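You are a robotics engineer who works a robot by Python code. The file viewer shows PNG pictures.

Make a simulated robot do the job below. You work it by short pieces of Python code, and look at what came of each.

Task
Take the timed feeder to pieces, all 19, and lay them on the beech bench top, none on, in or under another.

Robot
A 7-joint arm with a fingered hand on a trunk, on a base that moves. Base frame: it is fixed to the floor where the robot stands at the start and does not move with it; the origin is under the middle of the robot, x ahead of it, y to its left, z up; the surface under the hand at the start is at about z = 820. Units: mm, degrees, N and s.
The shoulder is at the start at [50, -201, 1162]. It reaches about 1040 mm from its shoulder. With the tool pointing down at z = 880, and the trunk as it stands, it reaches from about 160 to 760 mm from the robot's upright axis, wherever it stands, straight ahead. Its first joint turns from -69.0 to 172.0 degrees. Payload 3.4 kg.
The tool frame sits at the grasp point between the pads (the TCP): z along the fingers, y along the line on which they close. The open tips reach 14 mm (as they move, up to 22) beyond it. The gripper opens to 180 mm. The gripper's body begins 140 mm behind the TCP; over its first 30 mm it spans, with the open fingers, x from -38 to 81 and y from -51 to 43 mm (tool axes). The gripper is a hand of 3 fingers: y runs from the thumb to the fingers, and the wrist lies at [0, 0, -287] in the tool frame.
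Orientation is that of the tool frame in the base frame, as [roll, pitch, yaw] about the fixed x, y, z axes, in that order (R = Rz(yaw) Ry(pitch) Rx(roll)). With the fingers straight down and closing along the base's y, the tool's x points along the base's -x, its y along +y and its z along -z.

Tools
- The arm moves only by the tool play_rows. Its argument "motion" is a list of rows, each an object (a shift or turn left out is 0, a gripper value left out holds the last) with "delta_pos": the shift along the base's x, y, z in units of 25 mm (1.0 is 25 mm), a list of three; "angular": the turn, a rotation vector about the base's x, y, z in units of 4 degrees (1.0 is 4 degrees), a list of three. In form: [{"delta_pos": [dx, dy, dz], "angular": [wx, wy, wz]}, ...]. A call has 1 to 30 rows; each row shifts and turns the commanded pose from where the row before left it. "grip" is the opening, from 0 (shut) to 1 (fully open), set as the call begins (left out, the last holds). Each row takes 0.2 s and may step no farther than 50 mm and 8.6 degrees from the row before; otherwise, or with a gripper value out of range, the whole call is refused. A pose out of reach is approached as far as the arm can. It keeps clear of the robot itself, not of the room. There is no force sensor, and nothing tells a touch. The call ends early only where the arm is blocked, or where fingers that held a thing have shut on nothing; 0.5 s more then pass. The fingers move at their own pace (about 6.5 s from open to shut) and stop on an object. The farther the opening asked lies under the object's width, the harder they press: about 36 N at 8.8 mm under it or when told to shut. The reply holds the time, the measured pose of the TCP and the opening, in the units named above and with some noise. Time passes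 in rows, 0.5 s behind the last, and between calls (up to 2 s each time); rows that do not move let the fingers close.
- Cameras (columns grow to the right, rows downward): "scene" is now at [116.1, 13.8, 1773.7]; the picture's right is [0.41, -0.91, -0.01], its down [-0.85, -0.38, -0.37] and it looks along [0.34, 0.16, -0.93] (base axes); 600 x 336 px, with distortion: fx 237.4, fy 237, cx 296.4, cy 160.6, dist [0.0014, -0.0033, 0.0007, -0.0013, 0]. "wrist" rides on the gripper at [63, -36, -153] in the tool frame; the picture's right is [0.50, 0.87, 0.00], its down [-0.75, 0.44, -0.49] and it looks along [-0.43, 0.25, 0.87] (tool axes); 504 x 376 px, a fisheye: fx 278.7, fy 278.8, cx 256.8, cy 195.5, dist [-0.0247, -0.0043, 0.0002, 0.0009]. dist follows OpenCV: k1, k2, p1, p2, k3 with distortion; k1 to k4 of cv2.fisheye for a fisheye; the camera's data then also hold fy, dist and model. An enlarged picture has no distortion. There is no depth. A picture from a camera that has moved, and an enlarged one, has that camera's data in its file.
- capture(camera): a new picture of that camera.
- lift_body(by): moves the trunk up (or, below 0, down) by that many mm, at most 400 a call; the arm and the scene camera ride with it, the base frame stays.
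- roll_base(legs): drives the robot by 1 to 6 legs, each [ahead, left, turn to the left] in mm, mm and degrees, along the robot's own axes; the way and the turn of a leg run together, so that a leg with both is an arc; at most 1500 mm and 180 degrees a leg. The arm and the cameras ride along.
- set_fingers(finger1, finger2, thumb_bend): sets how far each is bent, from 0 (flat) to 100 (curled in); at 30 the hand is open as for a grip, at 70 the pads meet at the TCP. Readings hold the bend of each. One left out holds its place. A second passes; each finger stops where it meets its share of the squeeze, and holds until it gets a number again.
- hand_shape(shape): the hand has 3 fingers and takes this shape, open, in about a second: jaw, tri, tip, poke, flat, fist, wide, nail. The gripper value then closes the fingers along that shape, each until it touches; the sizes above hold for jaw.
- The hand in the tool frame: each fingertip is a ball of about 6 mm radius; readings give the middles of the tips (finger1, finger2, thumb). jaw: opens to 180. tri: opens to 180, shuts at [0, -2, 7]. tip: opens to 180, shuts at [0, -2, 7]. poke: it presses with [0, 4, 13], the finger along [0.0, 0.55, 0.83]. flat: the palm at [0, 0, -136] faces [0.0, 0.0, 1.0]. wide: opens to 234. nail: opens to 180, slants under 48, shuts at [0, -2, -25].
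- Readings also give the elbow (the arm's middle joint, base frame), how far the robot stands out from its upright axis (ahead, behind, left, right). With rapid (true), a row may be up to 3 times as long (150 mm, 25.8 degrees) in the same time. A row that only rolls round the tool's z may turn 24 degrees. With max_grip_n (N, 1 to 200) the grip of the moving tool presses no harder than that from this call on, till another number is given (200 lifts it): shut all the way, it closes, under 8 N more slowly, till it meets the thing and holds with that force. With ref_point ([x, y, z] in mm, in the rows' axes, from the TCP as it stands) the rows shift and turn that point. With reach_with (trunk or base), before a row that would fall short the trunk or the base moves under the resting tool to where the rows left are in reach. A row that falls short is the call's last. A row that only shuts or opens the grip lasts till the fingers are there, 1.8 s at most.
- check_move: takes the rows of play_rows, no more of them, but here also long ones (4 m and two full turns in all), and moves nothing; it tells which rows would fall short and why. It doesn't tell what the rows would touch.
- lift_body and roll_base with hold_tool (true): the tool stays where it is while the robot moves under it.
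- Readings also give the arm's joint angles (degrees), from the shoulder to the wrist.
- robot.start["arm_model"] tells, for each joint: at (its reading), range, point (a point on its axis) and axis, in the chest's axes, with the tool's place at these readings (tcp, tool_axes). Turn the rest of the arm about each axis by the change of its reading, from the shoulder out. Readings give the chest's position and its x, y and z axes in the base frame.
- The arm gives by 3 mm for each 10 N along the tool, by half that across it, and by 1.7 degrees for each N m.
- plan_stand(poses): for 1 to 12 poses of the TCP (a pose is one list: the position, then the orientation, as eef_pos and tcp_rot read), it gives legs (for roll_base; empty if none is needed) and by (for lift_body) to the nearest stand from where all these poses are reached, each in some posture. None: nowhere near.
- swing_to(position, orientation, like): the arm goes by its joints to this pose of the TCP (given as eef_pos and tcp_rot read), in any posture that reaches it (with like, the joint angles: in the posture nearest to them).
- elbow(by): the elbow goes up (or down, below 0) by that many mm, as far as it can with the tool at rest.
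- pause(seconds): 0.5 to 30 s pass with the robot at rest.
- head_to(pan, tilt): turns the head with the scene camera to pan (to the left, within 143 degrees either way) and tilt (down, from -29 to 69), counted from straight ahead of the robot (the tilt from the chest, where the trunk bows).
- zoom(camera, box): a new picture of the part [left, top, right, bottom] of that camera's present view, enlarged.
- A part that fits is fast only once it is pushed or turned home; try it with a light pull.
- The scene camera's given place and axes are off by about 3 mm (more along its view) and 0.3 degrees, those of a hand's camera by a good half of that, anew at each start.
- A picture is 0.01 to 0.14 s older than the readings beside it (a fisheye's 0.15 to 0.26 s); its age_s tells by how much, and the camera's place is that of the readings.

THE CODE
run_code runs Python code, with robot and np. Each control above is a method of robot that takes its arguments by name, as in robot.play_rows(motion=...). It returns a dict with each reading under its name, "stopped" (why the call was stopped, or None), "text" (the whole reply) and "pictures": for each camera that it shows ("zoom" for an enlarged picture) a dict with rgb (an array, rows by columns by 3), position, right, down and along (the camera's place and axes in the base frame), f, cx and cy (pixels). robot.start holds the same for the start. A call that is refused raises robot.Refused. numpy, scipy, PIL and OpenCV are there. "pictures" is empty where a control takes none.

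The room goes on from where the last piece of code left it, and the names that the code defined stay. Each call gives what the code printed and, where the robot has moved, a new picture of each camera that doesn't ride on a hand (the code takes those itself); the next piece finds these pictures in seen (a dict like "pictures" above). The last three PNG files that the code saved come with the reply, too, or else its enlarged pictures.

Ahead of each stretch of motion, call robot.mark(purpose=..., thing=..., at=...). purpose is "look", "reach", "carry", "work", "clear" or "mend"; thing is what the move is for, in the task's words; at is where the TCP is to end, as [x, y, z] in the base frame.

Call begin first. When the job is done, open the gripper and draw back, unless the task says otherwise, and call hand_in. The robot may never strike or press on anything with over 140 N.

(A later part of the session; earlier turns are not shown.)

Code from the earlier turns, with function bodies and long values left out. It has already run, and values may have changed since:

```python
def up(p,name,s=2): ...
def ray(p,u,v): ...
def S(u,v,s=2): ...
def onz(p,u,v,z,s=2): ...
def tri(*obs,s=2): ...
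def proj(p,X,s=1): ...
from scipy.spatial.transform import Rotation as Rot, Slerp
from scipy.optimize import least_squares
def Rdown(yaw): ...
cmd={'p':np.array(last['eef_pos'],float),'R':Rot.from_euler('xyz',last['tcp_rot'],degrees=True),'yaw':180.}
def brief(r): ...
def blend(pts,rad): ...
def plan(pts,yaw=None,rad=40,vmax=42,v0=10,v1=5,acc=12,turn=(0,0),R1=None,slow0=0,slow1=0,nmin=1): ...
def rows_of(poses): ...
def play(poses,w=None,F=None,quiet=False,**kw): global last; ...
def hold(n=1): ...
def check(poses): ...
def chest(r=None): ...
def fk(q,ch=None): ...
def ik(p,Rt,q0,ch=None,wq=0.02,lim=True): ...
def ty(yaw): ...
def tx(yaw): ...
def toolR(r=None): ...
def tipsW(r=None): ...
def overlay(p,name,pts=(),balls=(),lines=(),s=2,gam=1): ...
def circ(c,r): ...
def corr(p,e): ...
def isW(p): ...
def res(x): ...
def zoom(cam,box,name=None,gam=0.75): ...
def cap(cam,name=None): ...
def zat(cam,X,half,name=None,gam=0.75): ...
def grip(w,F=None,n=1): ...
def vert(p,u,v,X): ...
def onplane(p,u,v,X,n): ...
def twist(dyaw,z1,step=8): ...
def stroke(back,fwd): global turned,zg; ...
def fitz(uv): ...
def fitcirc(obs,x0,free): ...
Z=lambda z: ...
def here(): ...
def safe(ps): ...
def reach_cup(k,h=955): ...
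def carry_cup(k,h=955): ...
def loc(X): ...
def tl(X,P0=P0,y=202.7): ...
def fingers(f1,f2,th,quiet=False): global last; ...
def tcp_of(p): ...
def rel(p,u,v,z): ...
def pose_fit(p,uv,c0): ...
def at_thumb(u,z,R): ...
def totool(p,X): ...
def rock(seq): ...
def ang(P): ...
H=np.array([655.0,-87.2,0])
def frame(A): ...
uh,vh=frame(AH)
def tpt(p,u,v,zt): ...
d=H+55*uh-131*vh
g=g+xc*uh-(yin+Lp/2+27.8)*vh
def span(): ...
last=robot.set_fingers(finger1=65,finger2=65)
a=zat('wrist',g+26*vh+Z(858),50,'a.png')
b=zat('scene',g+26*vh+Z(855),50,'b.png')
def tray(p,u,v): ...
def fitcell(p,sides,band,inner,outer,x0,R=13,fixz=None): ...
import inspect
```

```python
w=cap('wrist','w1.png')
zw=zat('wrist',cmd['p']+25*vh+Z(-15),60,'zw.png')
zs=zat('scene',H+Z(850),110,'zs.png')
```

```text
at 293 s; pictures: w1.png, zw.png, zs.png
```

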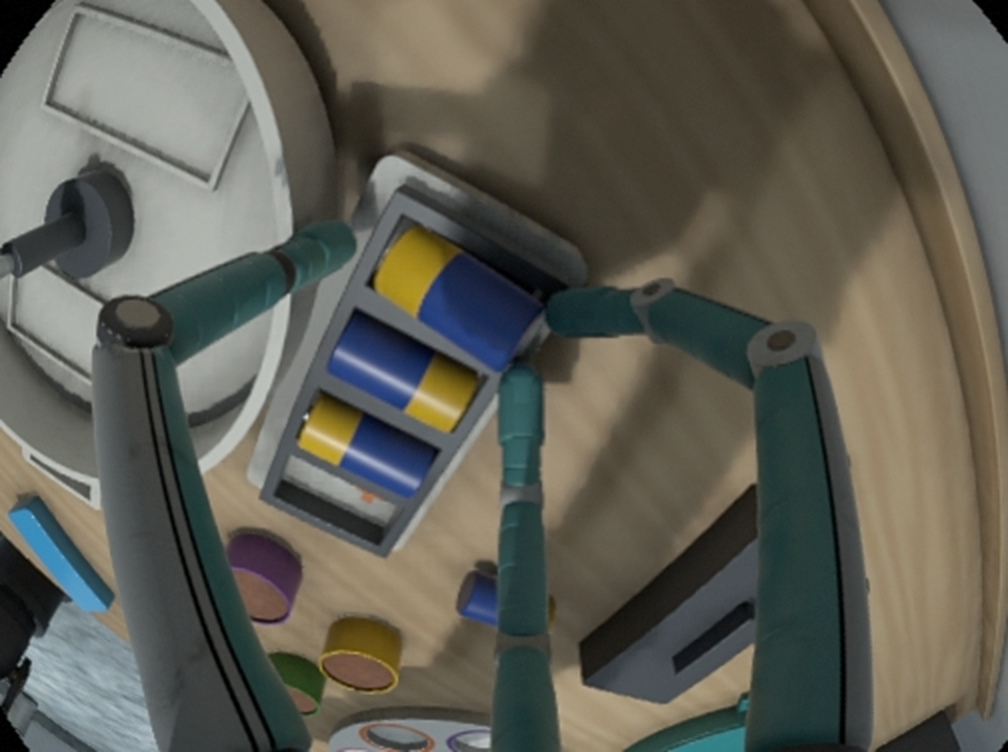

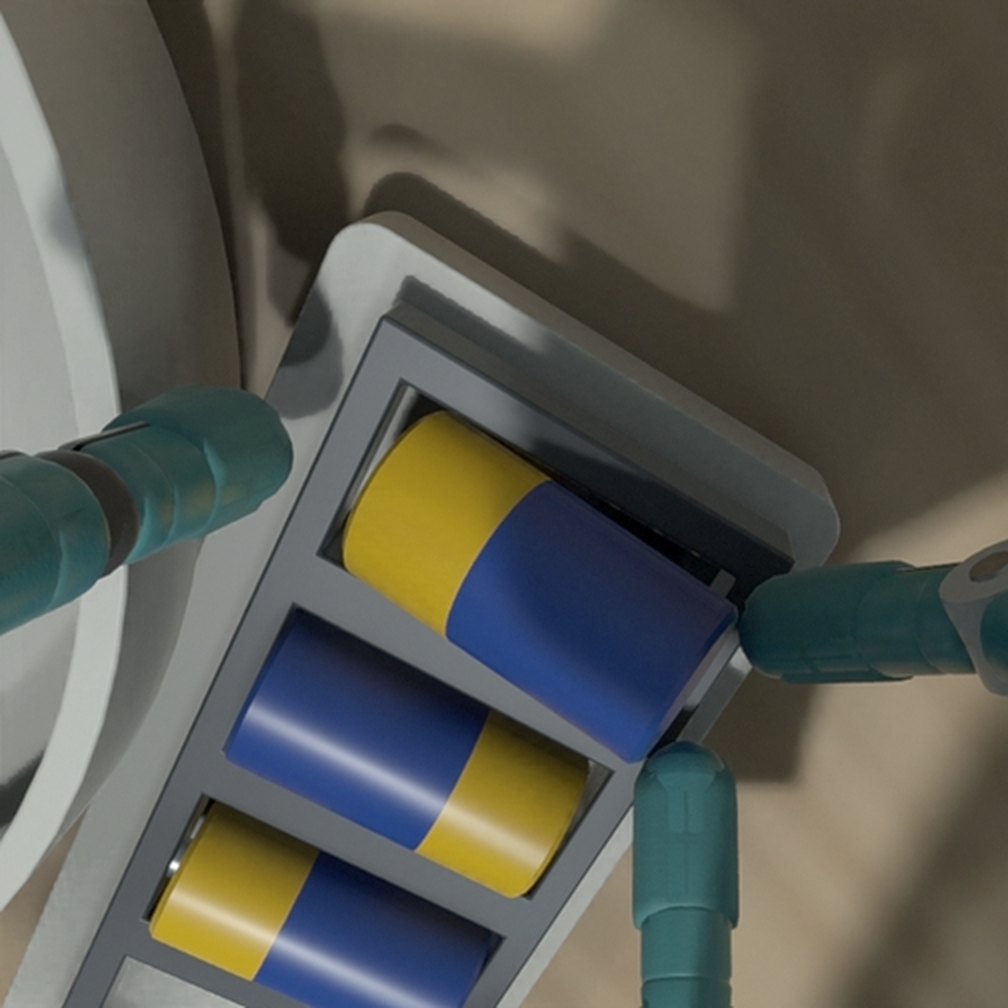

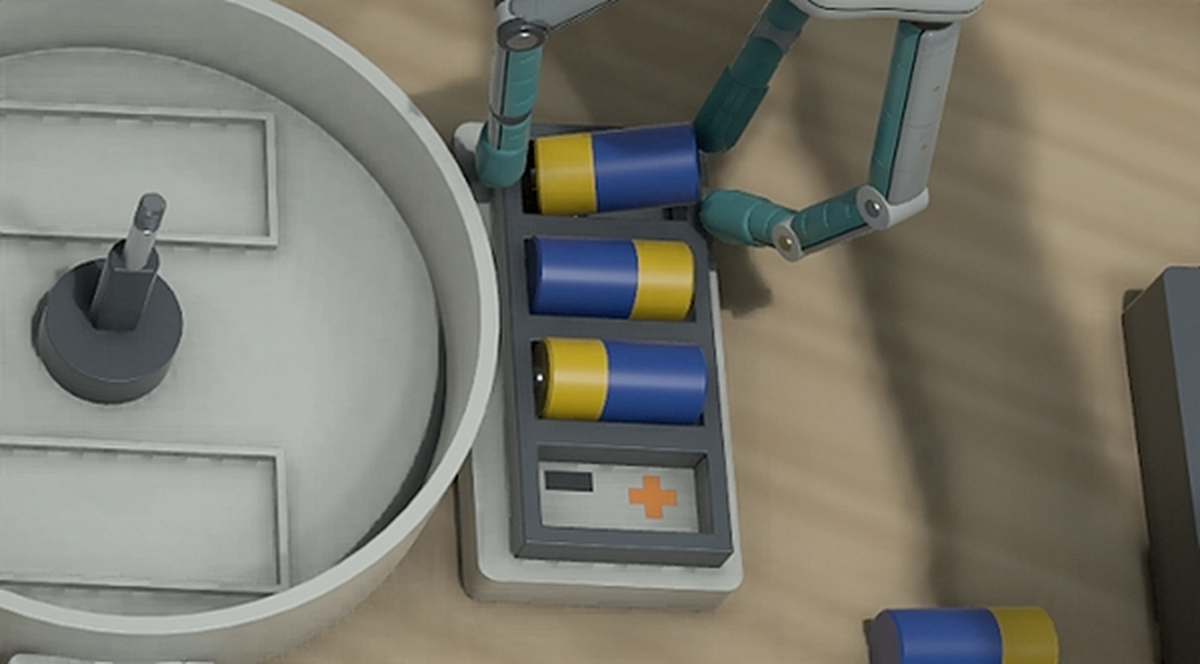

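```python
g=here()-4.3*vh-1.3*uh
robot.mark(purpose="mend",thing="back cell",at=list(g+Z(868.5)))
last=robot.set_fingers(thumb_bend=44.5); brief(last)
play(plan([g+Z(868.3)],vmax=4,v0=4,v1=3),F=14)
last=robot.set_fingers(finger1=71,finger2=71); brief(last)
zw=zat('wrist',cmd['p']+25*vh+Z(-15),50,'zw.png')
zs=zat('scene',cmd['p']+25*vh+Z(-15),60,'zs.png')
```

```text
t 293.9 pos [713.0, -96.3, 870.7] rot [-179.9, -0.1, 22.4] w 58.8 bend [66.0, 66.0, 44.0] stop None
   tips [[14.0, 8.2, 7.1], [-14.0, 8.5, 6.5], [0.1, -64.3, 6.9]] q [97.0, 20.6, -92.7, 51.8, -88.0, 88.7, -81.2] elb [421.0, -305.1, 1165.6]
t 294.9 pos [714.5, -100.8, 867.5] rot [-179.9, -0.1, 22.4] w 58.8 bend [66.0, 66.0, 44.0] stop None
   tips [[14.0, 8.2, 7.1], [-14.0, 8.5, 6.5], [0.1, -64.3, 6.9]] q [96.9, 21.0, -92.7, 51.9, -88.0, 88.5, -81.6] elb [420.7, -310.1, 1170.7]
t 295.7 pos [714.6, -101.0, 867.5] rot [-179.9, -0.1, 22.4] w 51.9 bend [70.0, 70.0, 44.0] stop None
   tips [[5.3, 3.0, 5.6], [-5.1, 2.5, 6.4], [0.1, -64.3, 6.9]] q [96.9, 21.0, -92.7, 51.9, -88.0, 88.5, -81.6] elb [419.9, -309.9, 1167.5]
at 296 s; pictures: scene, zw.png, zs.png
```

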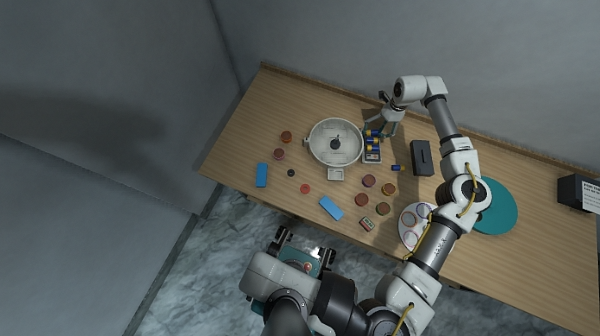

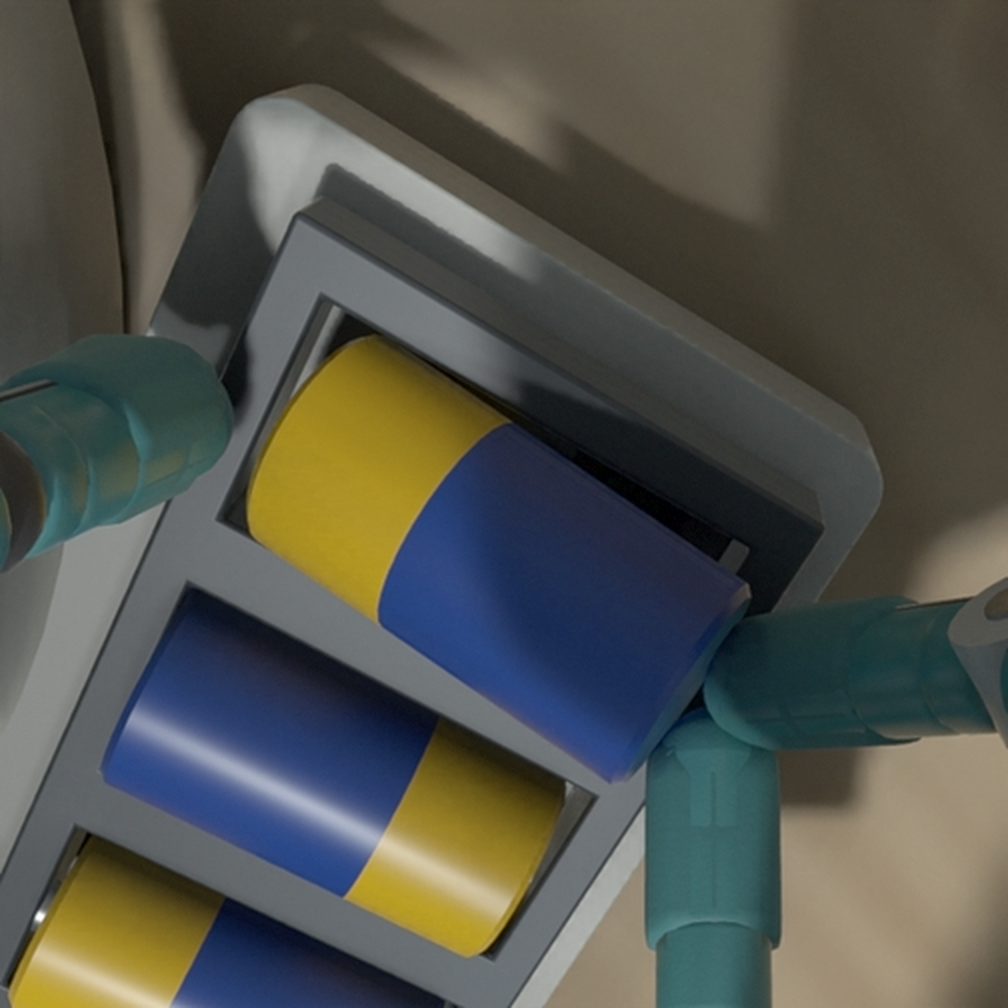

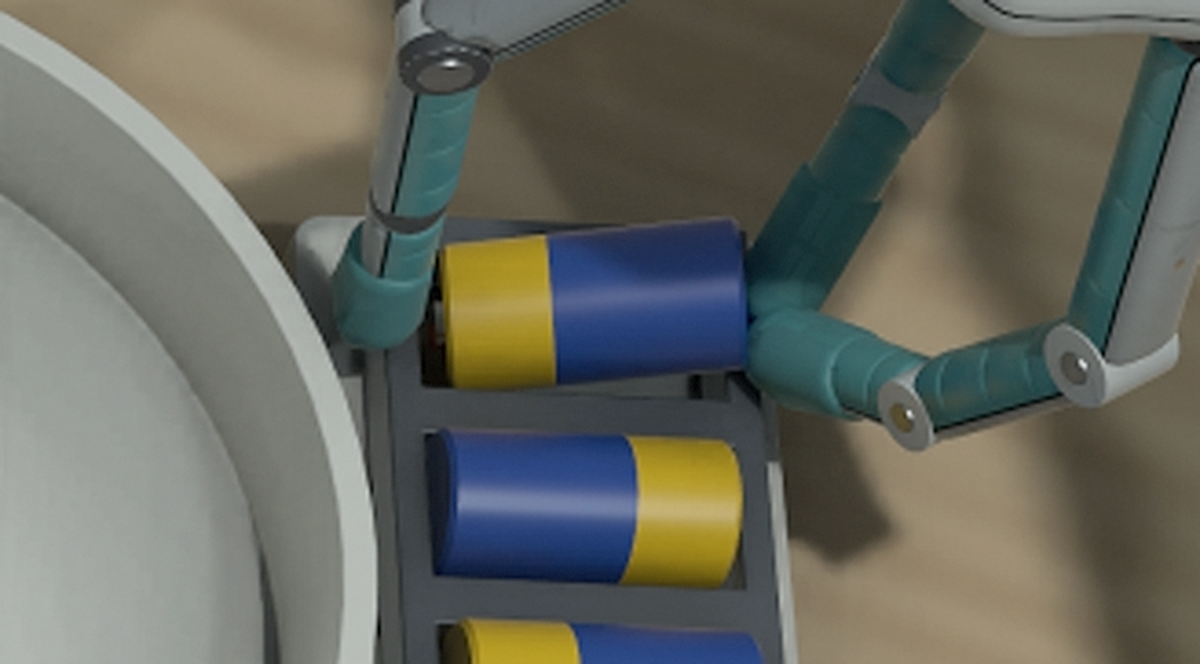

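```python
last=robot.set_fingers(thumb_bend=53); brief(last); print(span())
zw=zat('wrist',cmd['p']+25*vh+Z(-15),50,'zw.png')
zs=zat('scene',cmd['p']+25*vh+Z(-15),60,'zs.png')
```

```text
t 296.9 pos [714.6, -101.2, 867.4] rot [180.0, -0.1, 22.4] w 44.6 bend [70.0, 71.0, 47.0] stop None
   tips [[4.9, 2.3, 6.2], [-4.6, 2.3, 6.4], [-0.5, -56.1, 6.7]] q [96.9, 21.0, -92.7, 51.8, -88.1, 88.5, -81.6] elb [419.9, -309.9, 1167.5]
(np.float64(58.4), np.float64(9.5))
at 297 s; pictures: scene, zw.png, zs.png
```

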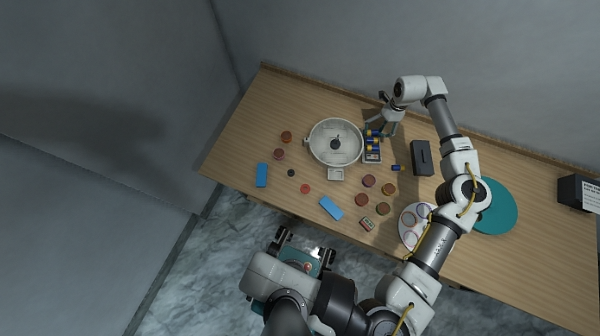

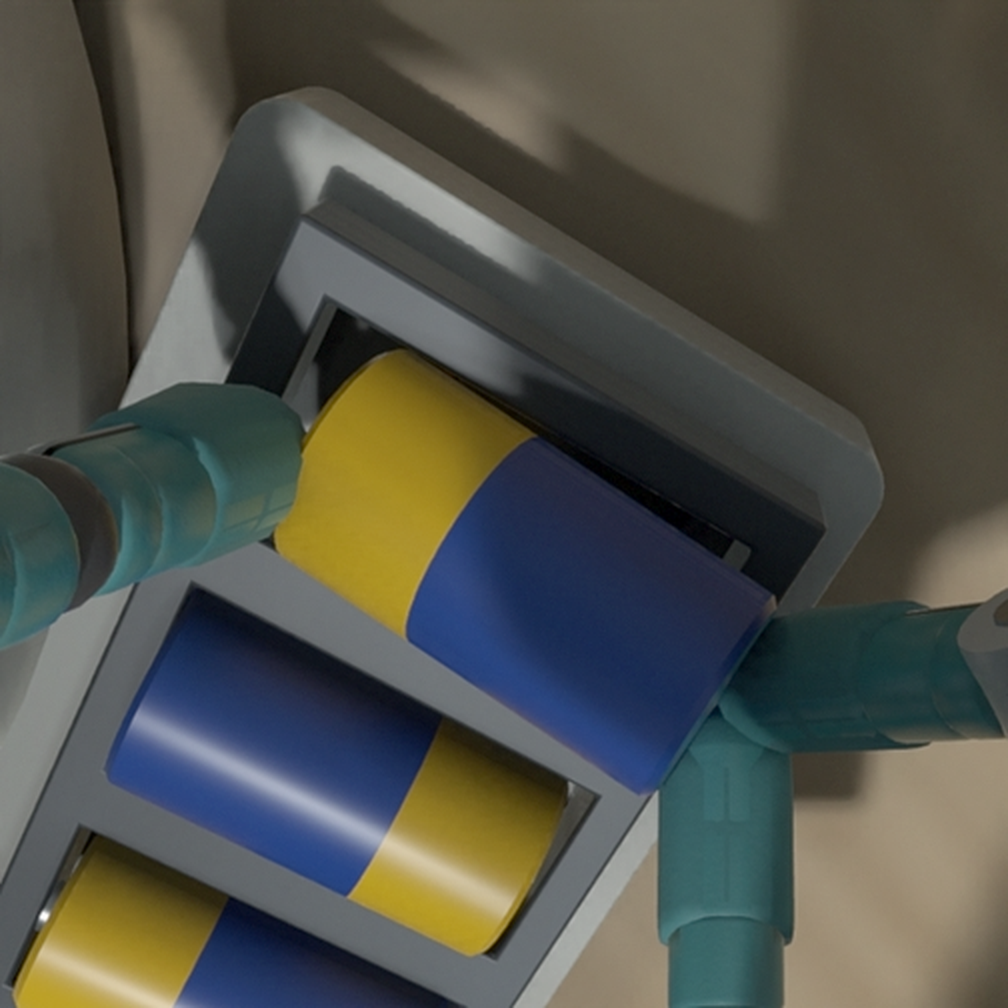

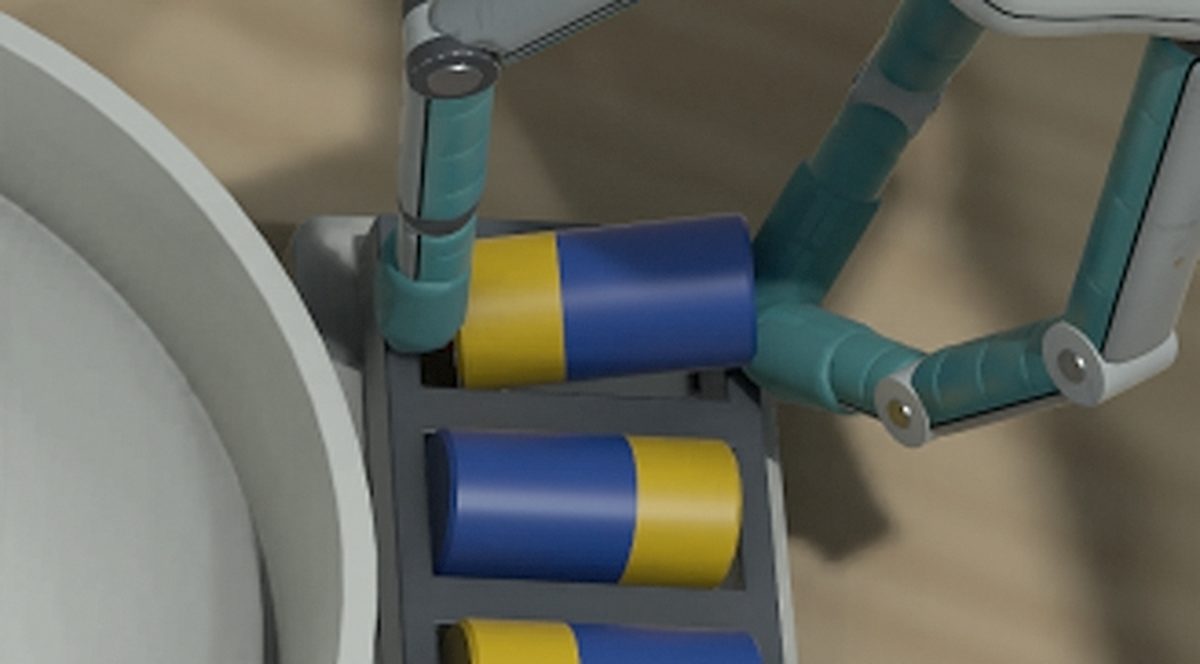

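```python
robot.mark(purpose="carry",thing="back cell",at=list(d+Z(849)))
play(plan([g+Z(888)],vmax=8,v0=4,slow0=6,v1=8,acc=4)); print(span())
zw=zat('wrist',cmd['p']+25*vh+Z(-15),50,'zw.png')
zs=zat('scene',cmd['p']+25*vh+Z(-15),60,'zs.png')
```

```text
t 298.4 pos [714.2, -100.2, 888.1] rot [-179.9, -0.1, 22.4] w 44.6 bend [70.0, 71.0, 47.0] stop None
   tips [[6.1, 1.9, 5.8], [-3.8, 1.1, 6.8], [-0.5, -56.1, 6.7]] q [98.3, 20.9, -92.3, 51.8, -87.6, 90.1, -81.6] elb [419.5, -308.1, 1174.9]
(np.float64(57.6), np.float64(9.899999999999999))
at 298 s; pictures: scene, zw.png, zs.png
```

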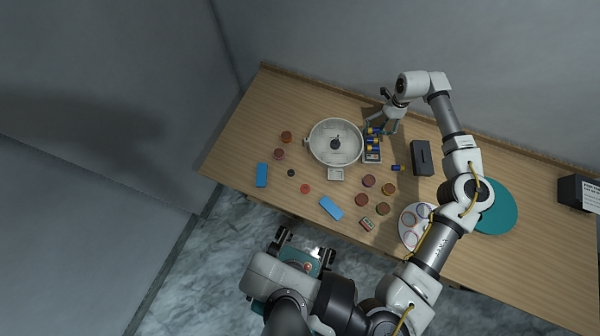

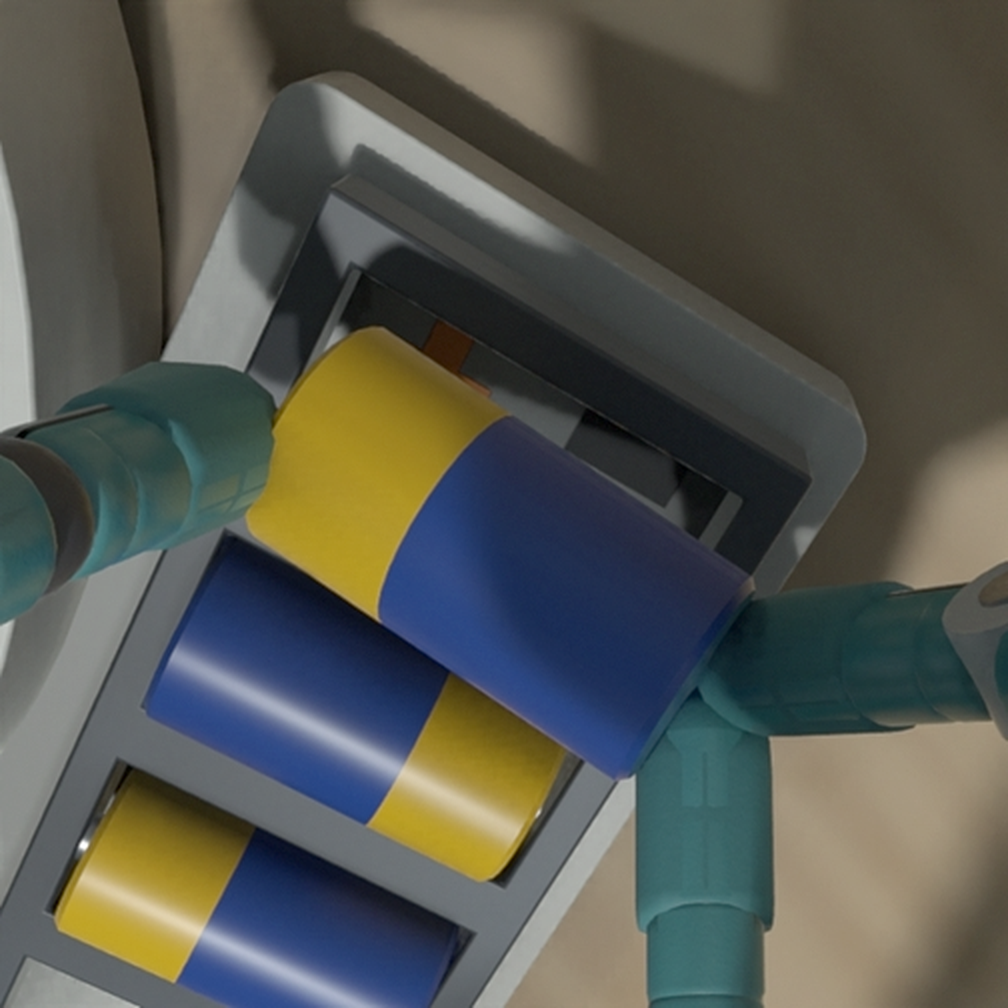

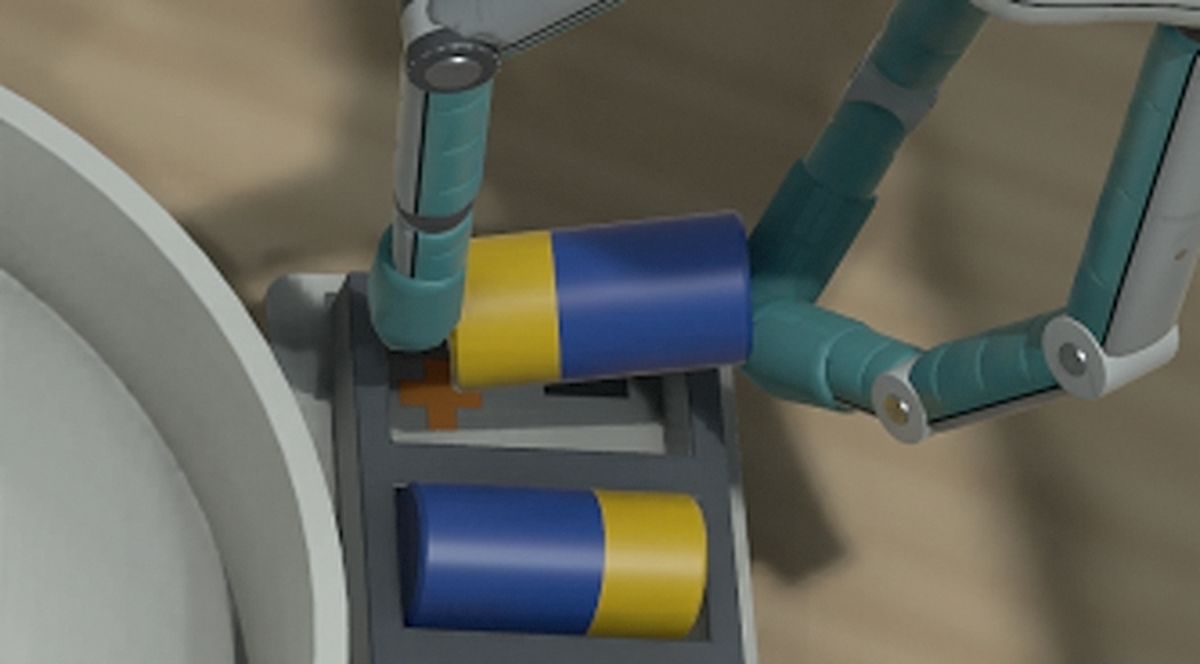

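```python
from scipy.optimize import least_squares
def rayT(p,u,v):
    o,dd=ray(p,*S(u,v)); return o,dd/np.linalg.norm(dd)
# silhouette points (wrist and scene), yellow/blue ring points
silw=[(400,338),(510,418),(620,494),(735,570),(262,543),(380,622),(500,700),(605,772)]
sils=[(480,238),(550,231),(650,221),(730,213),(470,386),(560,377),(650,369),(735,362)]
ringw=[(510,418),(465,455),(425,505),(395,560),(380,620)]
rings=[(550,233),(555,300),(560,375)]
def res(x,ws=1):
    c=x[:3]; a=np.cos(x[3])*(-vh*np.cos(x[4])+uh*np.sin(x[4]))+np.sin(x[3])*Z(1)
    r=[]
    for p,sil,ring,off,wt in [(zw,silw,ringw,0,1),(zs,sils,rings,x[5:8],1)]:
        for uv in sil:
            o,dd=rayT(p,*uv); o=o+off; n=np.cross(dd,a); n/=np.linalg.norm(n); r.append(wt*(abs((c-o)@n)-x[8]))
        for uv in ring:
            o,dd=rayT(p,*uv); o=o+off
            th=np.linspace(0,2*np.pi,1440); e1=np.cross(a,Z(1)); e1/=np.linalg.norm(e1); e2=np.cross(e1,a)
            P=c+x[8]*(np.outer(np.cos(th),e1)+np.outer(np.sin(th),e2)); P=P[(P-c)@dd<2]
            r.append(wt*np.min(np.linalg.norm(np.cross(P-o,dd),axis=1)))
    return np.r_[r,x[5:8]/10,(x[8]-13)*3]
x0=np.r_[cmd['p']+33*vh+Z(-10),0.28,0,0,0,0,13]
s=least_squares(res,x0,diff_step=1e-5); x=s.x
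a=np.cos(x[3])*(-vh*np.cos(x[4])+uh*np.sin(x[4]))+np.sin(x[3])*Z(1)
print(x,np.degrees(x[3:5]),np.abs(s.fun).max())
print('ring in tool',totool(zw,x[:3]),'inner',totool(zw,x[:3]-16*a),'outer',totool(zw,x[:3]+32*a))
zs2=zat('scene',d+Z(830)-40*uh,120,'zs2.png')
```

```text
[702.5 -67.4 877.7   0.3  -0.   -3.   -0.6   0.8  12.8] [15.8 -0.5] 0.6720926665081635
ring in tool [  1.6 -35.   10.9] inner [  1.7 -50.4  15.2] outer [ 1.3 -4.2  2.2]
at 298 s; pictures: zs2.png
```

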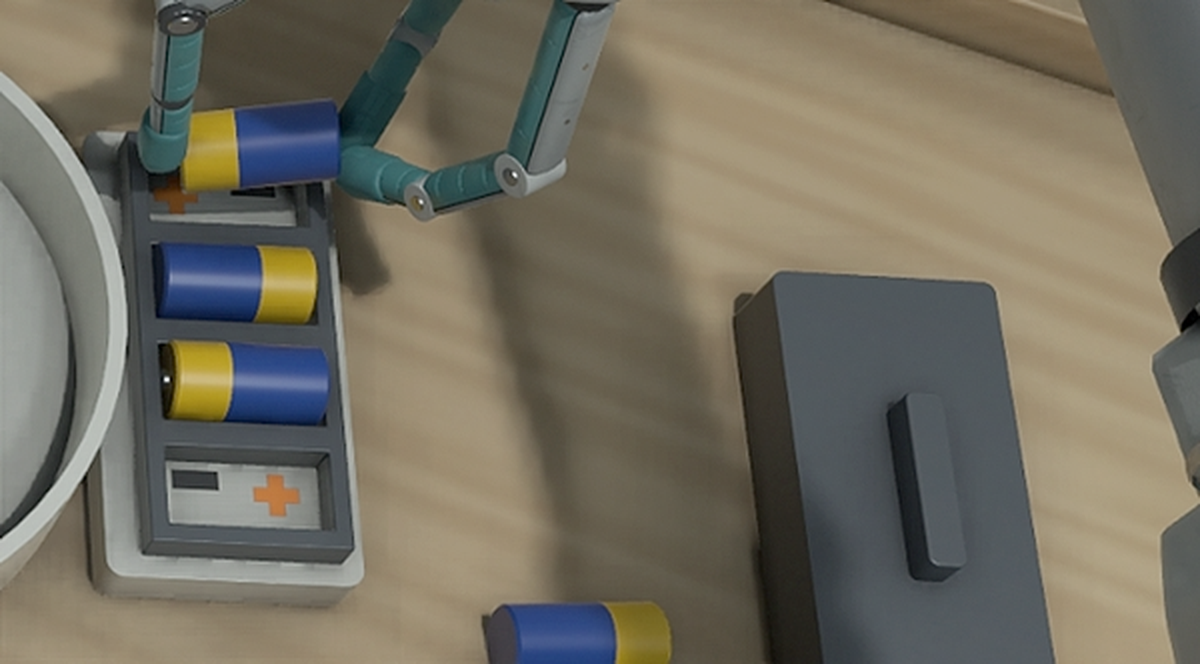

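```python
for uv,z in [((735,297),820),((780,272),855)]:
    X=onz(zs2,*uv,z); print((X-H)@uh,(X-H)@vh)
# pocket positions from the last wrist picture
zt=last['eef_pos'][2]-852
for nm,uvs in [('c4',[(355,264),(742,497)]),('c3',[(222,535),(145,712),(505,882)]),('c2',[(118,761),(52,910),(475,932)])]:
    print(nm,[tpt(zw,*uv,zt)[:2] for uv in uvs])
g4=g.copy()
d=H+58*uh-127*vh
R1=Rot.from_rotvec(np.radians(13)*uh)*Rdown(cmd['yaw'])
robot.mark(purpose="carry",thing="back cell",at=list(d+Z(837)))
ps=safe(plan([g+Z(900),d+Z(893),d+Z(837)],R1=R1,rad=[9,35],vmax=22,acc=6,v0=7,slow1=7,v1=3,turn=(25,15)))
play(ps); print(span())
zw=zat('wrist',cmd['p']+25*vh+Z(-5),60,'zw.png')
zs=zat('scene',cmd['p']+25*vh+Z(-5),60,'zs.png')
```

```text
34.869925853073816 -182.8738157481808
26.500056457536104 -181.0809833394954
c4 [array([ 14.4, -57. ]), array([13.2, -5.3])]
c3 [array([-23. , -58.2]), array([-50.4, -57.9]), array([-49.9,  -5.7])]
c2 [array([-59. , -58.5]), array([-85.8, -58.5]), array([-59.3,  -5.7])]
t 302.1 pos [754.4, -183.8, 837.5] rot [-167.2, -0.2, 22.4] w 44.6 bend [70.0, 71.0, 47.0] stop None
   tips [[6.1, 1.9, 5.8], [-3.8, 1.1, 6.8], [-0.5, -56.1, 6.7]] q [91.2, 20.0, -87.5, 25.1, -80.6, 89.9, -107.8] elb [419.6, -305.5, 1133.3]
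(np.float64(57.6), np.float64(9.899999999999999))
at 302 s; pictures: scene, zw.png, zs.png
```

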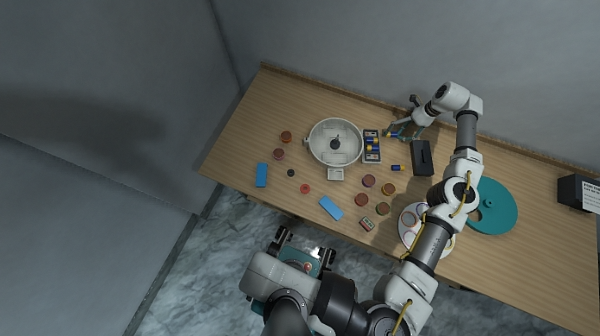

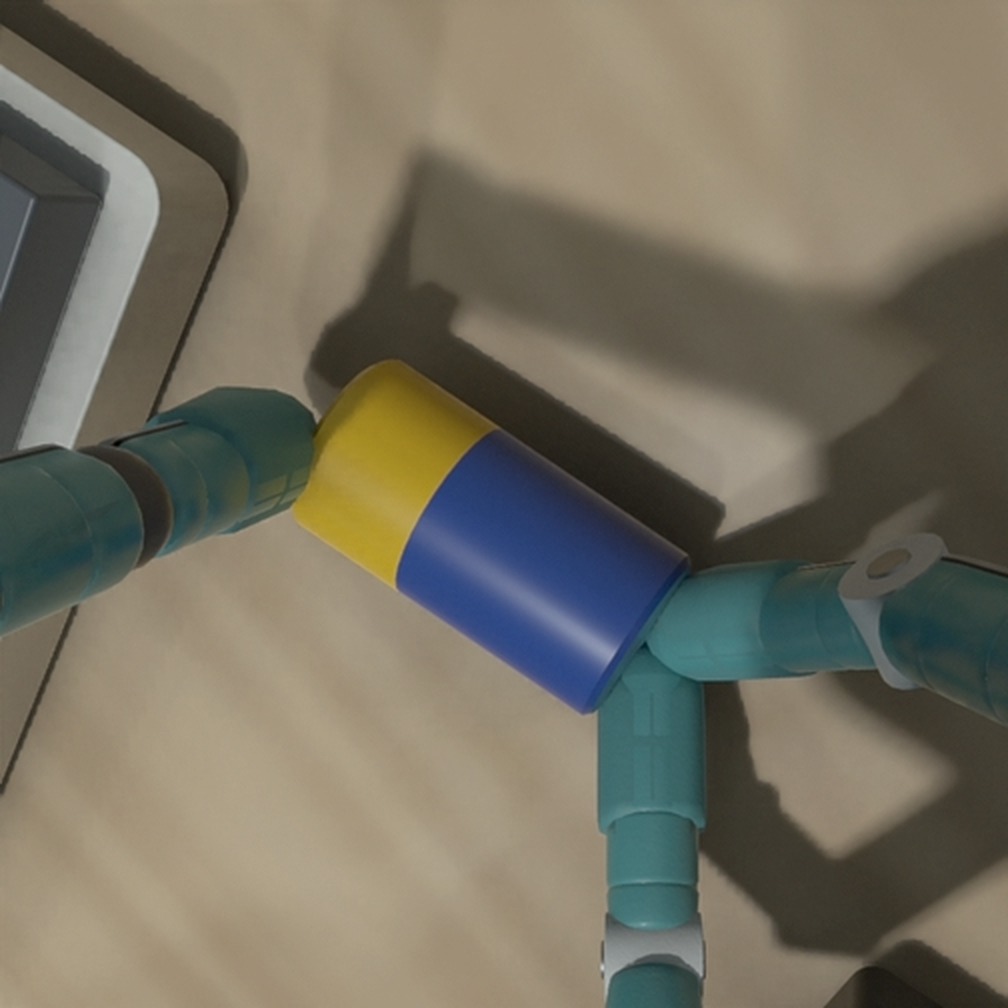

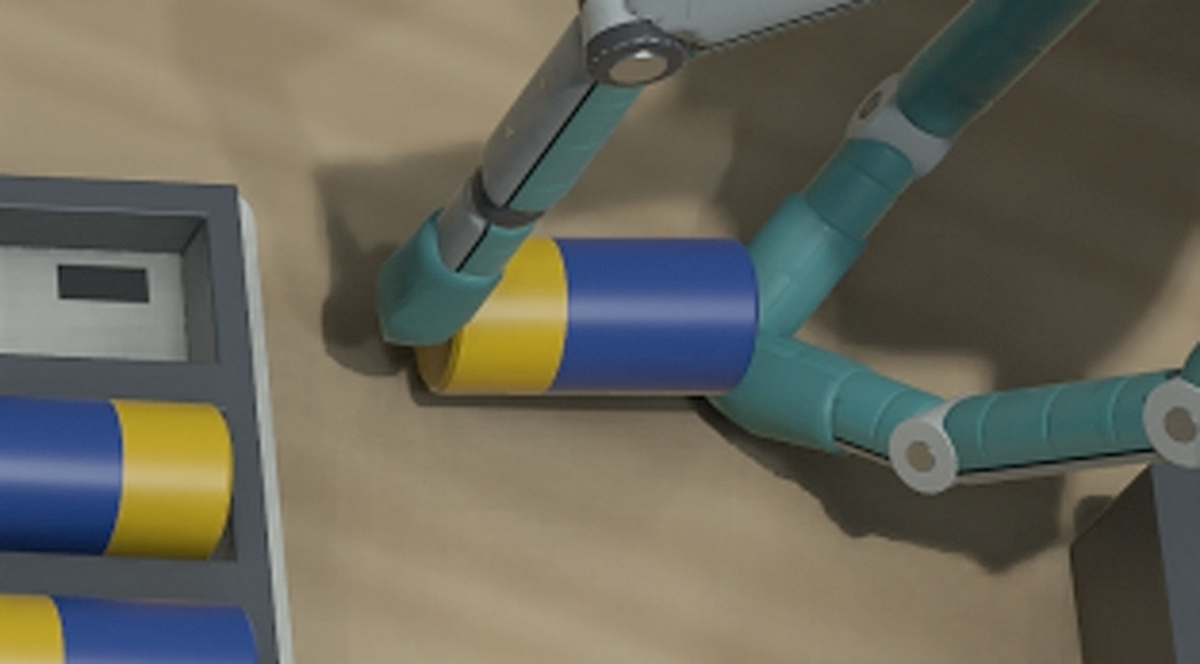

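```python
z1=zat('scene',np.array([605,-221,833.]),60,'z1.png')
w=cap('wrist','w1.png')
```

```text
at 302 s; pictures: z1.png, w1.png
```

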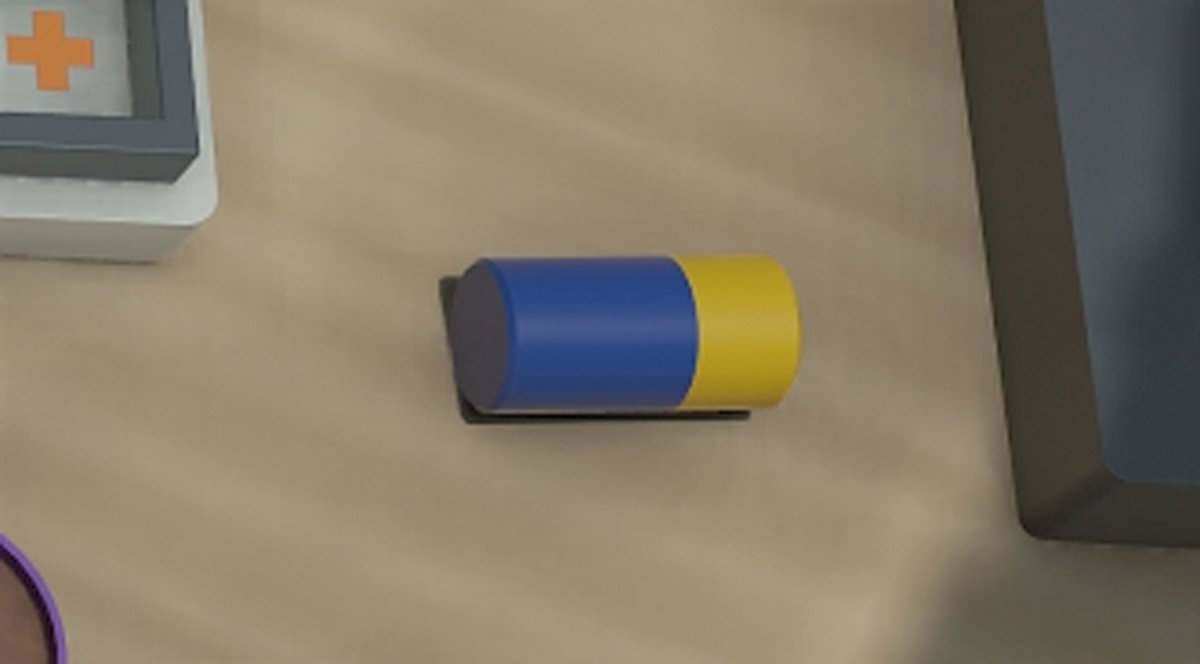

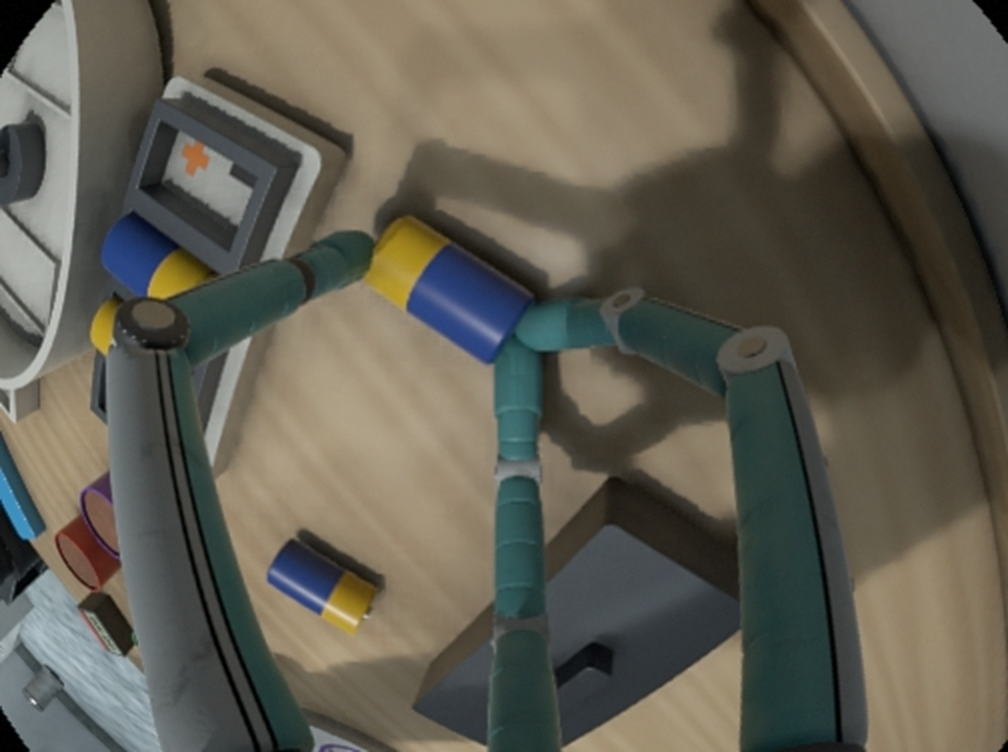

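```python
robot.mark(purpose="clear",thing="back cell",at=list(d-3*vh+Z(860)))
last=robot.set_fingers(thumb_bend=45.5); brief(last)
g=g4-36.6*uh+3.3*vh
robot.mark(purpose="reach",thing="third cell",at=list(g+Z(868)))
ps=safe(plan([d-1.8*vh+Z(845),d-2*vh+Z(900),g+Z(900),g+Z(884)],rad=[3,30,14],vmax=26,acc=8,v0=5,slow0=8,v1=6,turn=(25,12)))
play(ps); print(span())
zw=zat('wrist',cmd['p']+28*vh+Z(-22),55,'zw.png')
zs=zat('scene',cmd['p']-10*vh+Z(-25),80,'zs.png')
```

```text
t 303.5 pos [754.8, -183.8, 838.3] rot [-167.0, -0.3, 22.4] w 46.3 bend [71.0, 70.0, 46.0] stop None
   tips [[4.1, 0.5, 6.3], [-5.1, 3.8, 6.6], [0.2, -61.1, 7.1]] q [91.2, 19.7, -87.5, 24.3, -80.5, 90.1, -108.3] elb [422.5, -305.0, 1133.0]
t 306.0 pos [678.5, -110.5, 884.9] rot [-179.8, -0.1, 22.3] w 44.2 bend [71.0, 70.0, 46.0] stop None
   tips [[4.0, 0.3, 4.8], [-6.0, 3.2, 8.0], [-0.5, -59.4, 7.9]] q [97.8, 27.0, -91.3, 63.5, -88.4, 90.2, -75.8] elb [407.5, -346.5, 1172.0]
(np.float64(61.15), np.float64(10.0))
at 306 s; pictures: scene, zw.png, zs.png
```

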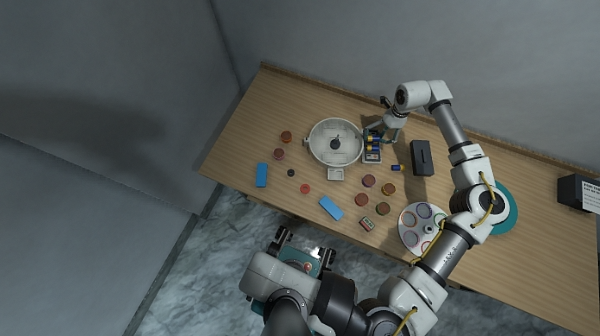

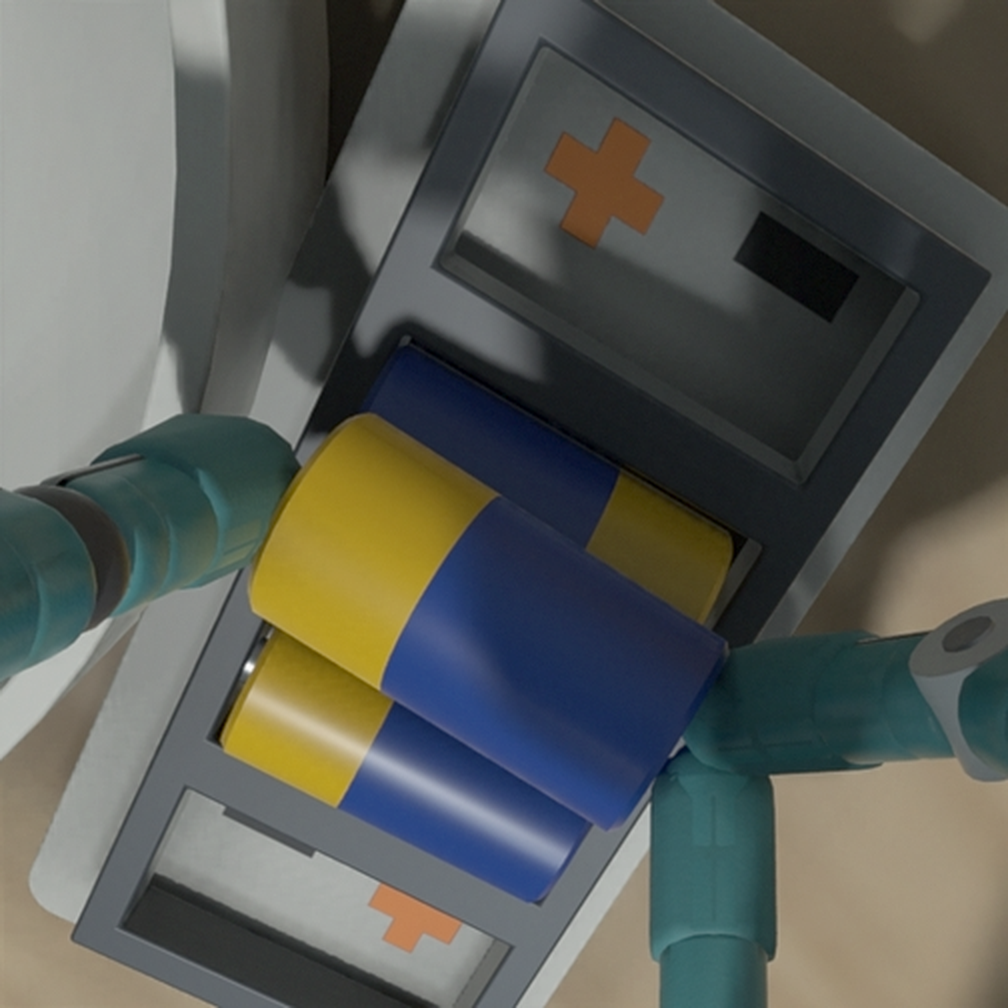

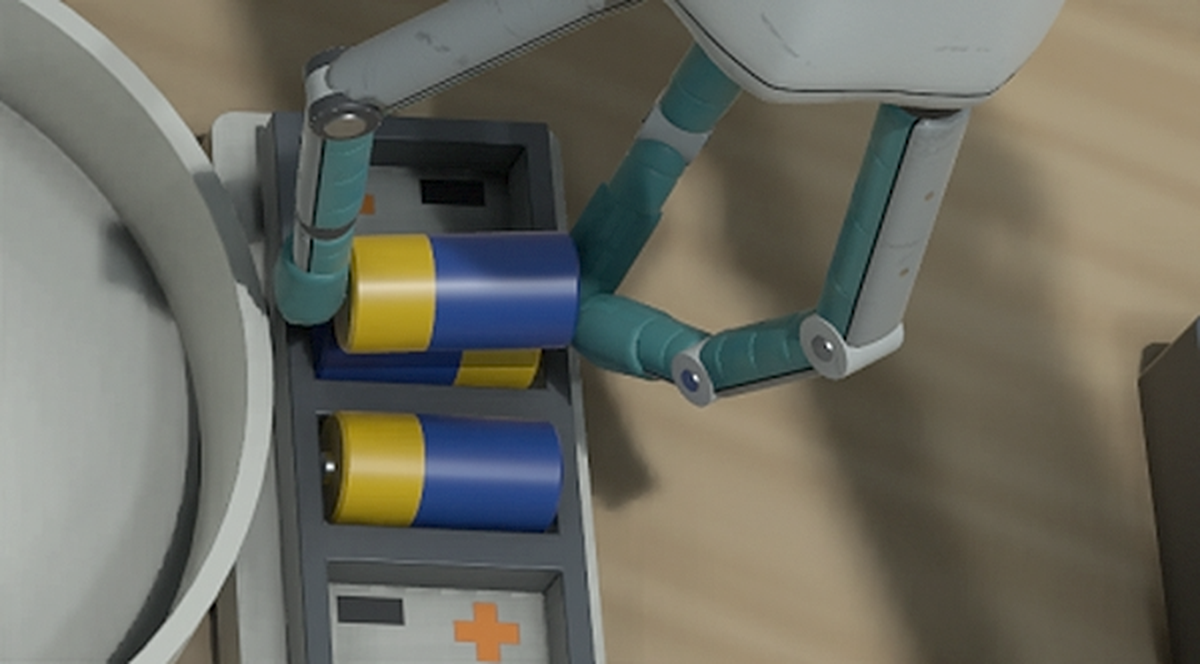

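```python
robot.mark(purpose="mend",thing="back cell",at=list(d+Z(840)))
zt=last['eef_pos'][2]-852
for nm,uvs in [('c4',[(540,38),(920,295),(802,487),(436,266)]),('c3',[(408,337),(762,545)]),('c2',[(207,740),(540,905)]),('c1',[(187,787),(514,947),(120,930)])]:
    print(nm,[tpt(zw,*uv,zt)[:2] for uv in uvs])
g3=g.copy()
last=robot.set_fingers(thumb_bend=53); brief(last); print(span())
zw=zat('wrist',cmd['p']+28*vh+Z(-12),50,'zw.png')
zs=zat('scene',cmd['p']+25*vh+Z(-10),55,'zs.png')
```

```text
c4 [array([ 52.2, -54.2]), array([51.1, -2.9]), array([24.7, -2.9]), array([ 25.2, -54.1])]
c3 [array([ 16.3, -53.6]), array([15.8, -3.4])]
c2 [array([-46.3, -55.5]), array([-46.8,  -3.5])]
c1 [array([-54.6, -55.4]), array([-55.3,  -3.5]), array([-82.2, -55.6])]
t 306.9 pos [678.3, -110.3, 884.6] rot [-179.7, -0.1, 22.3] w 43.3 bend [71.0, 70.0, 46.0] stop None
   tips [[3.6, 1.1, 6.4], [-6.0, 3.2, 8.0], [0.3, -57.6, 7.2]] q [97.7, 27.0, -91.2, 63.4, -88.4, 90.2, -75.9] elb [408.1, -346.8, 1171.3]
(np.float64(59.75), np.float64(9.6))
at 307 s; pictures: scene, zw.png, zs.png
```

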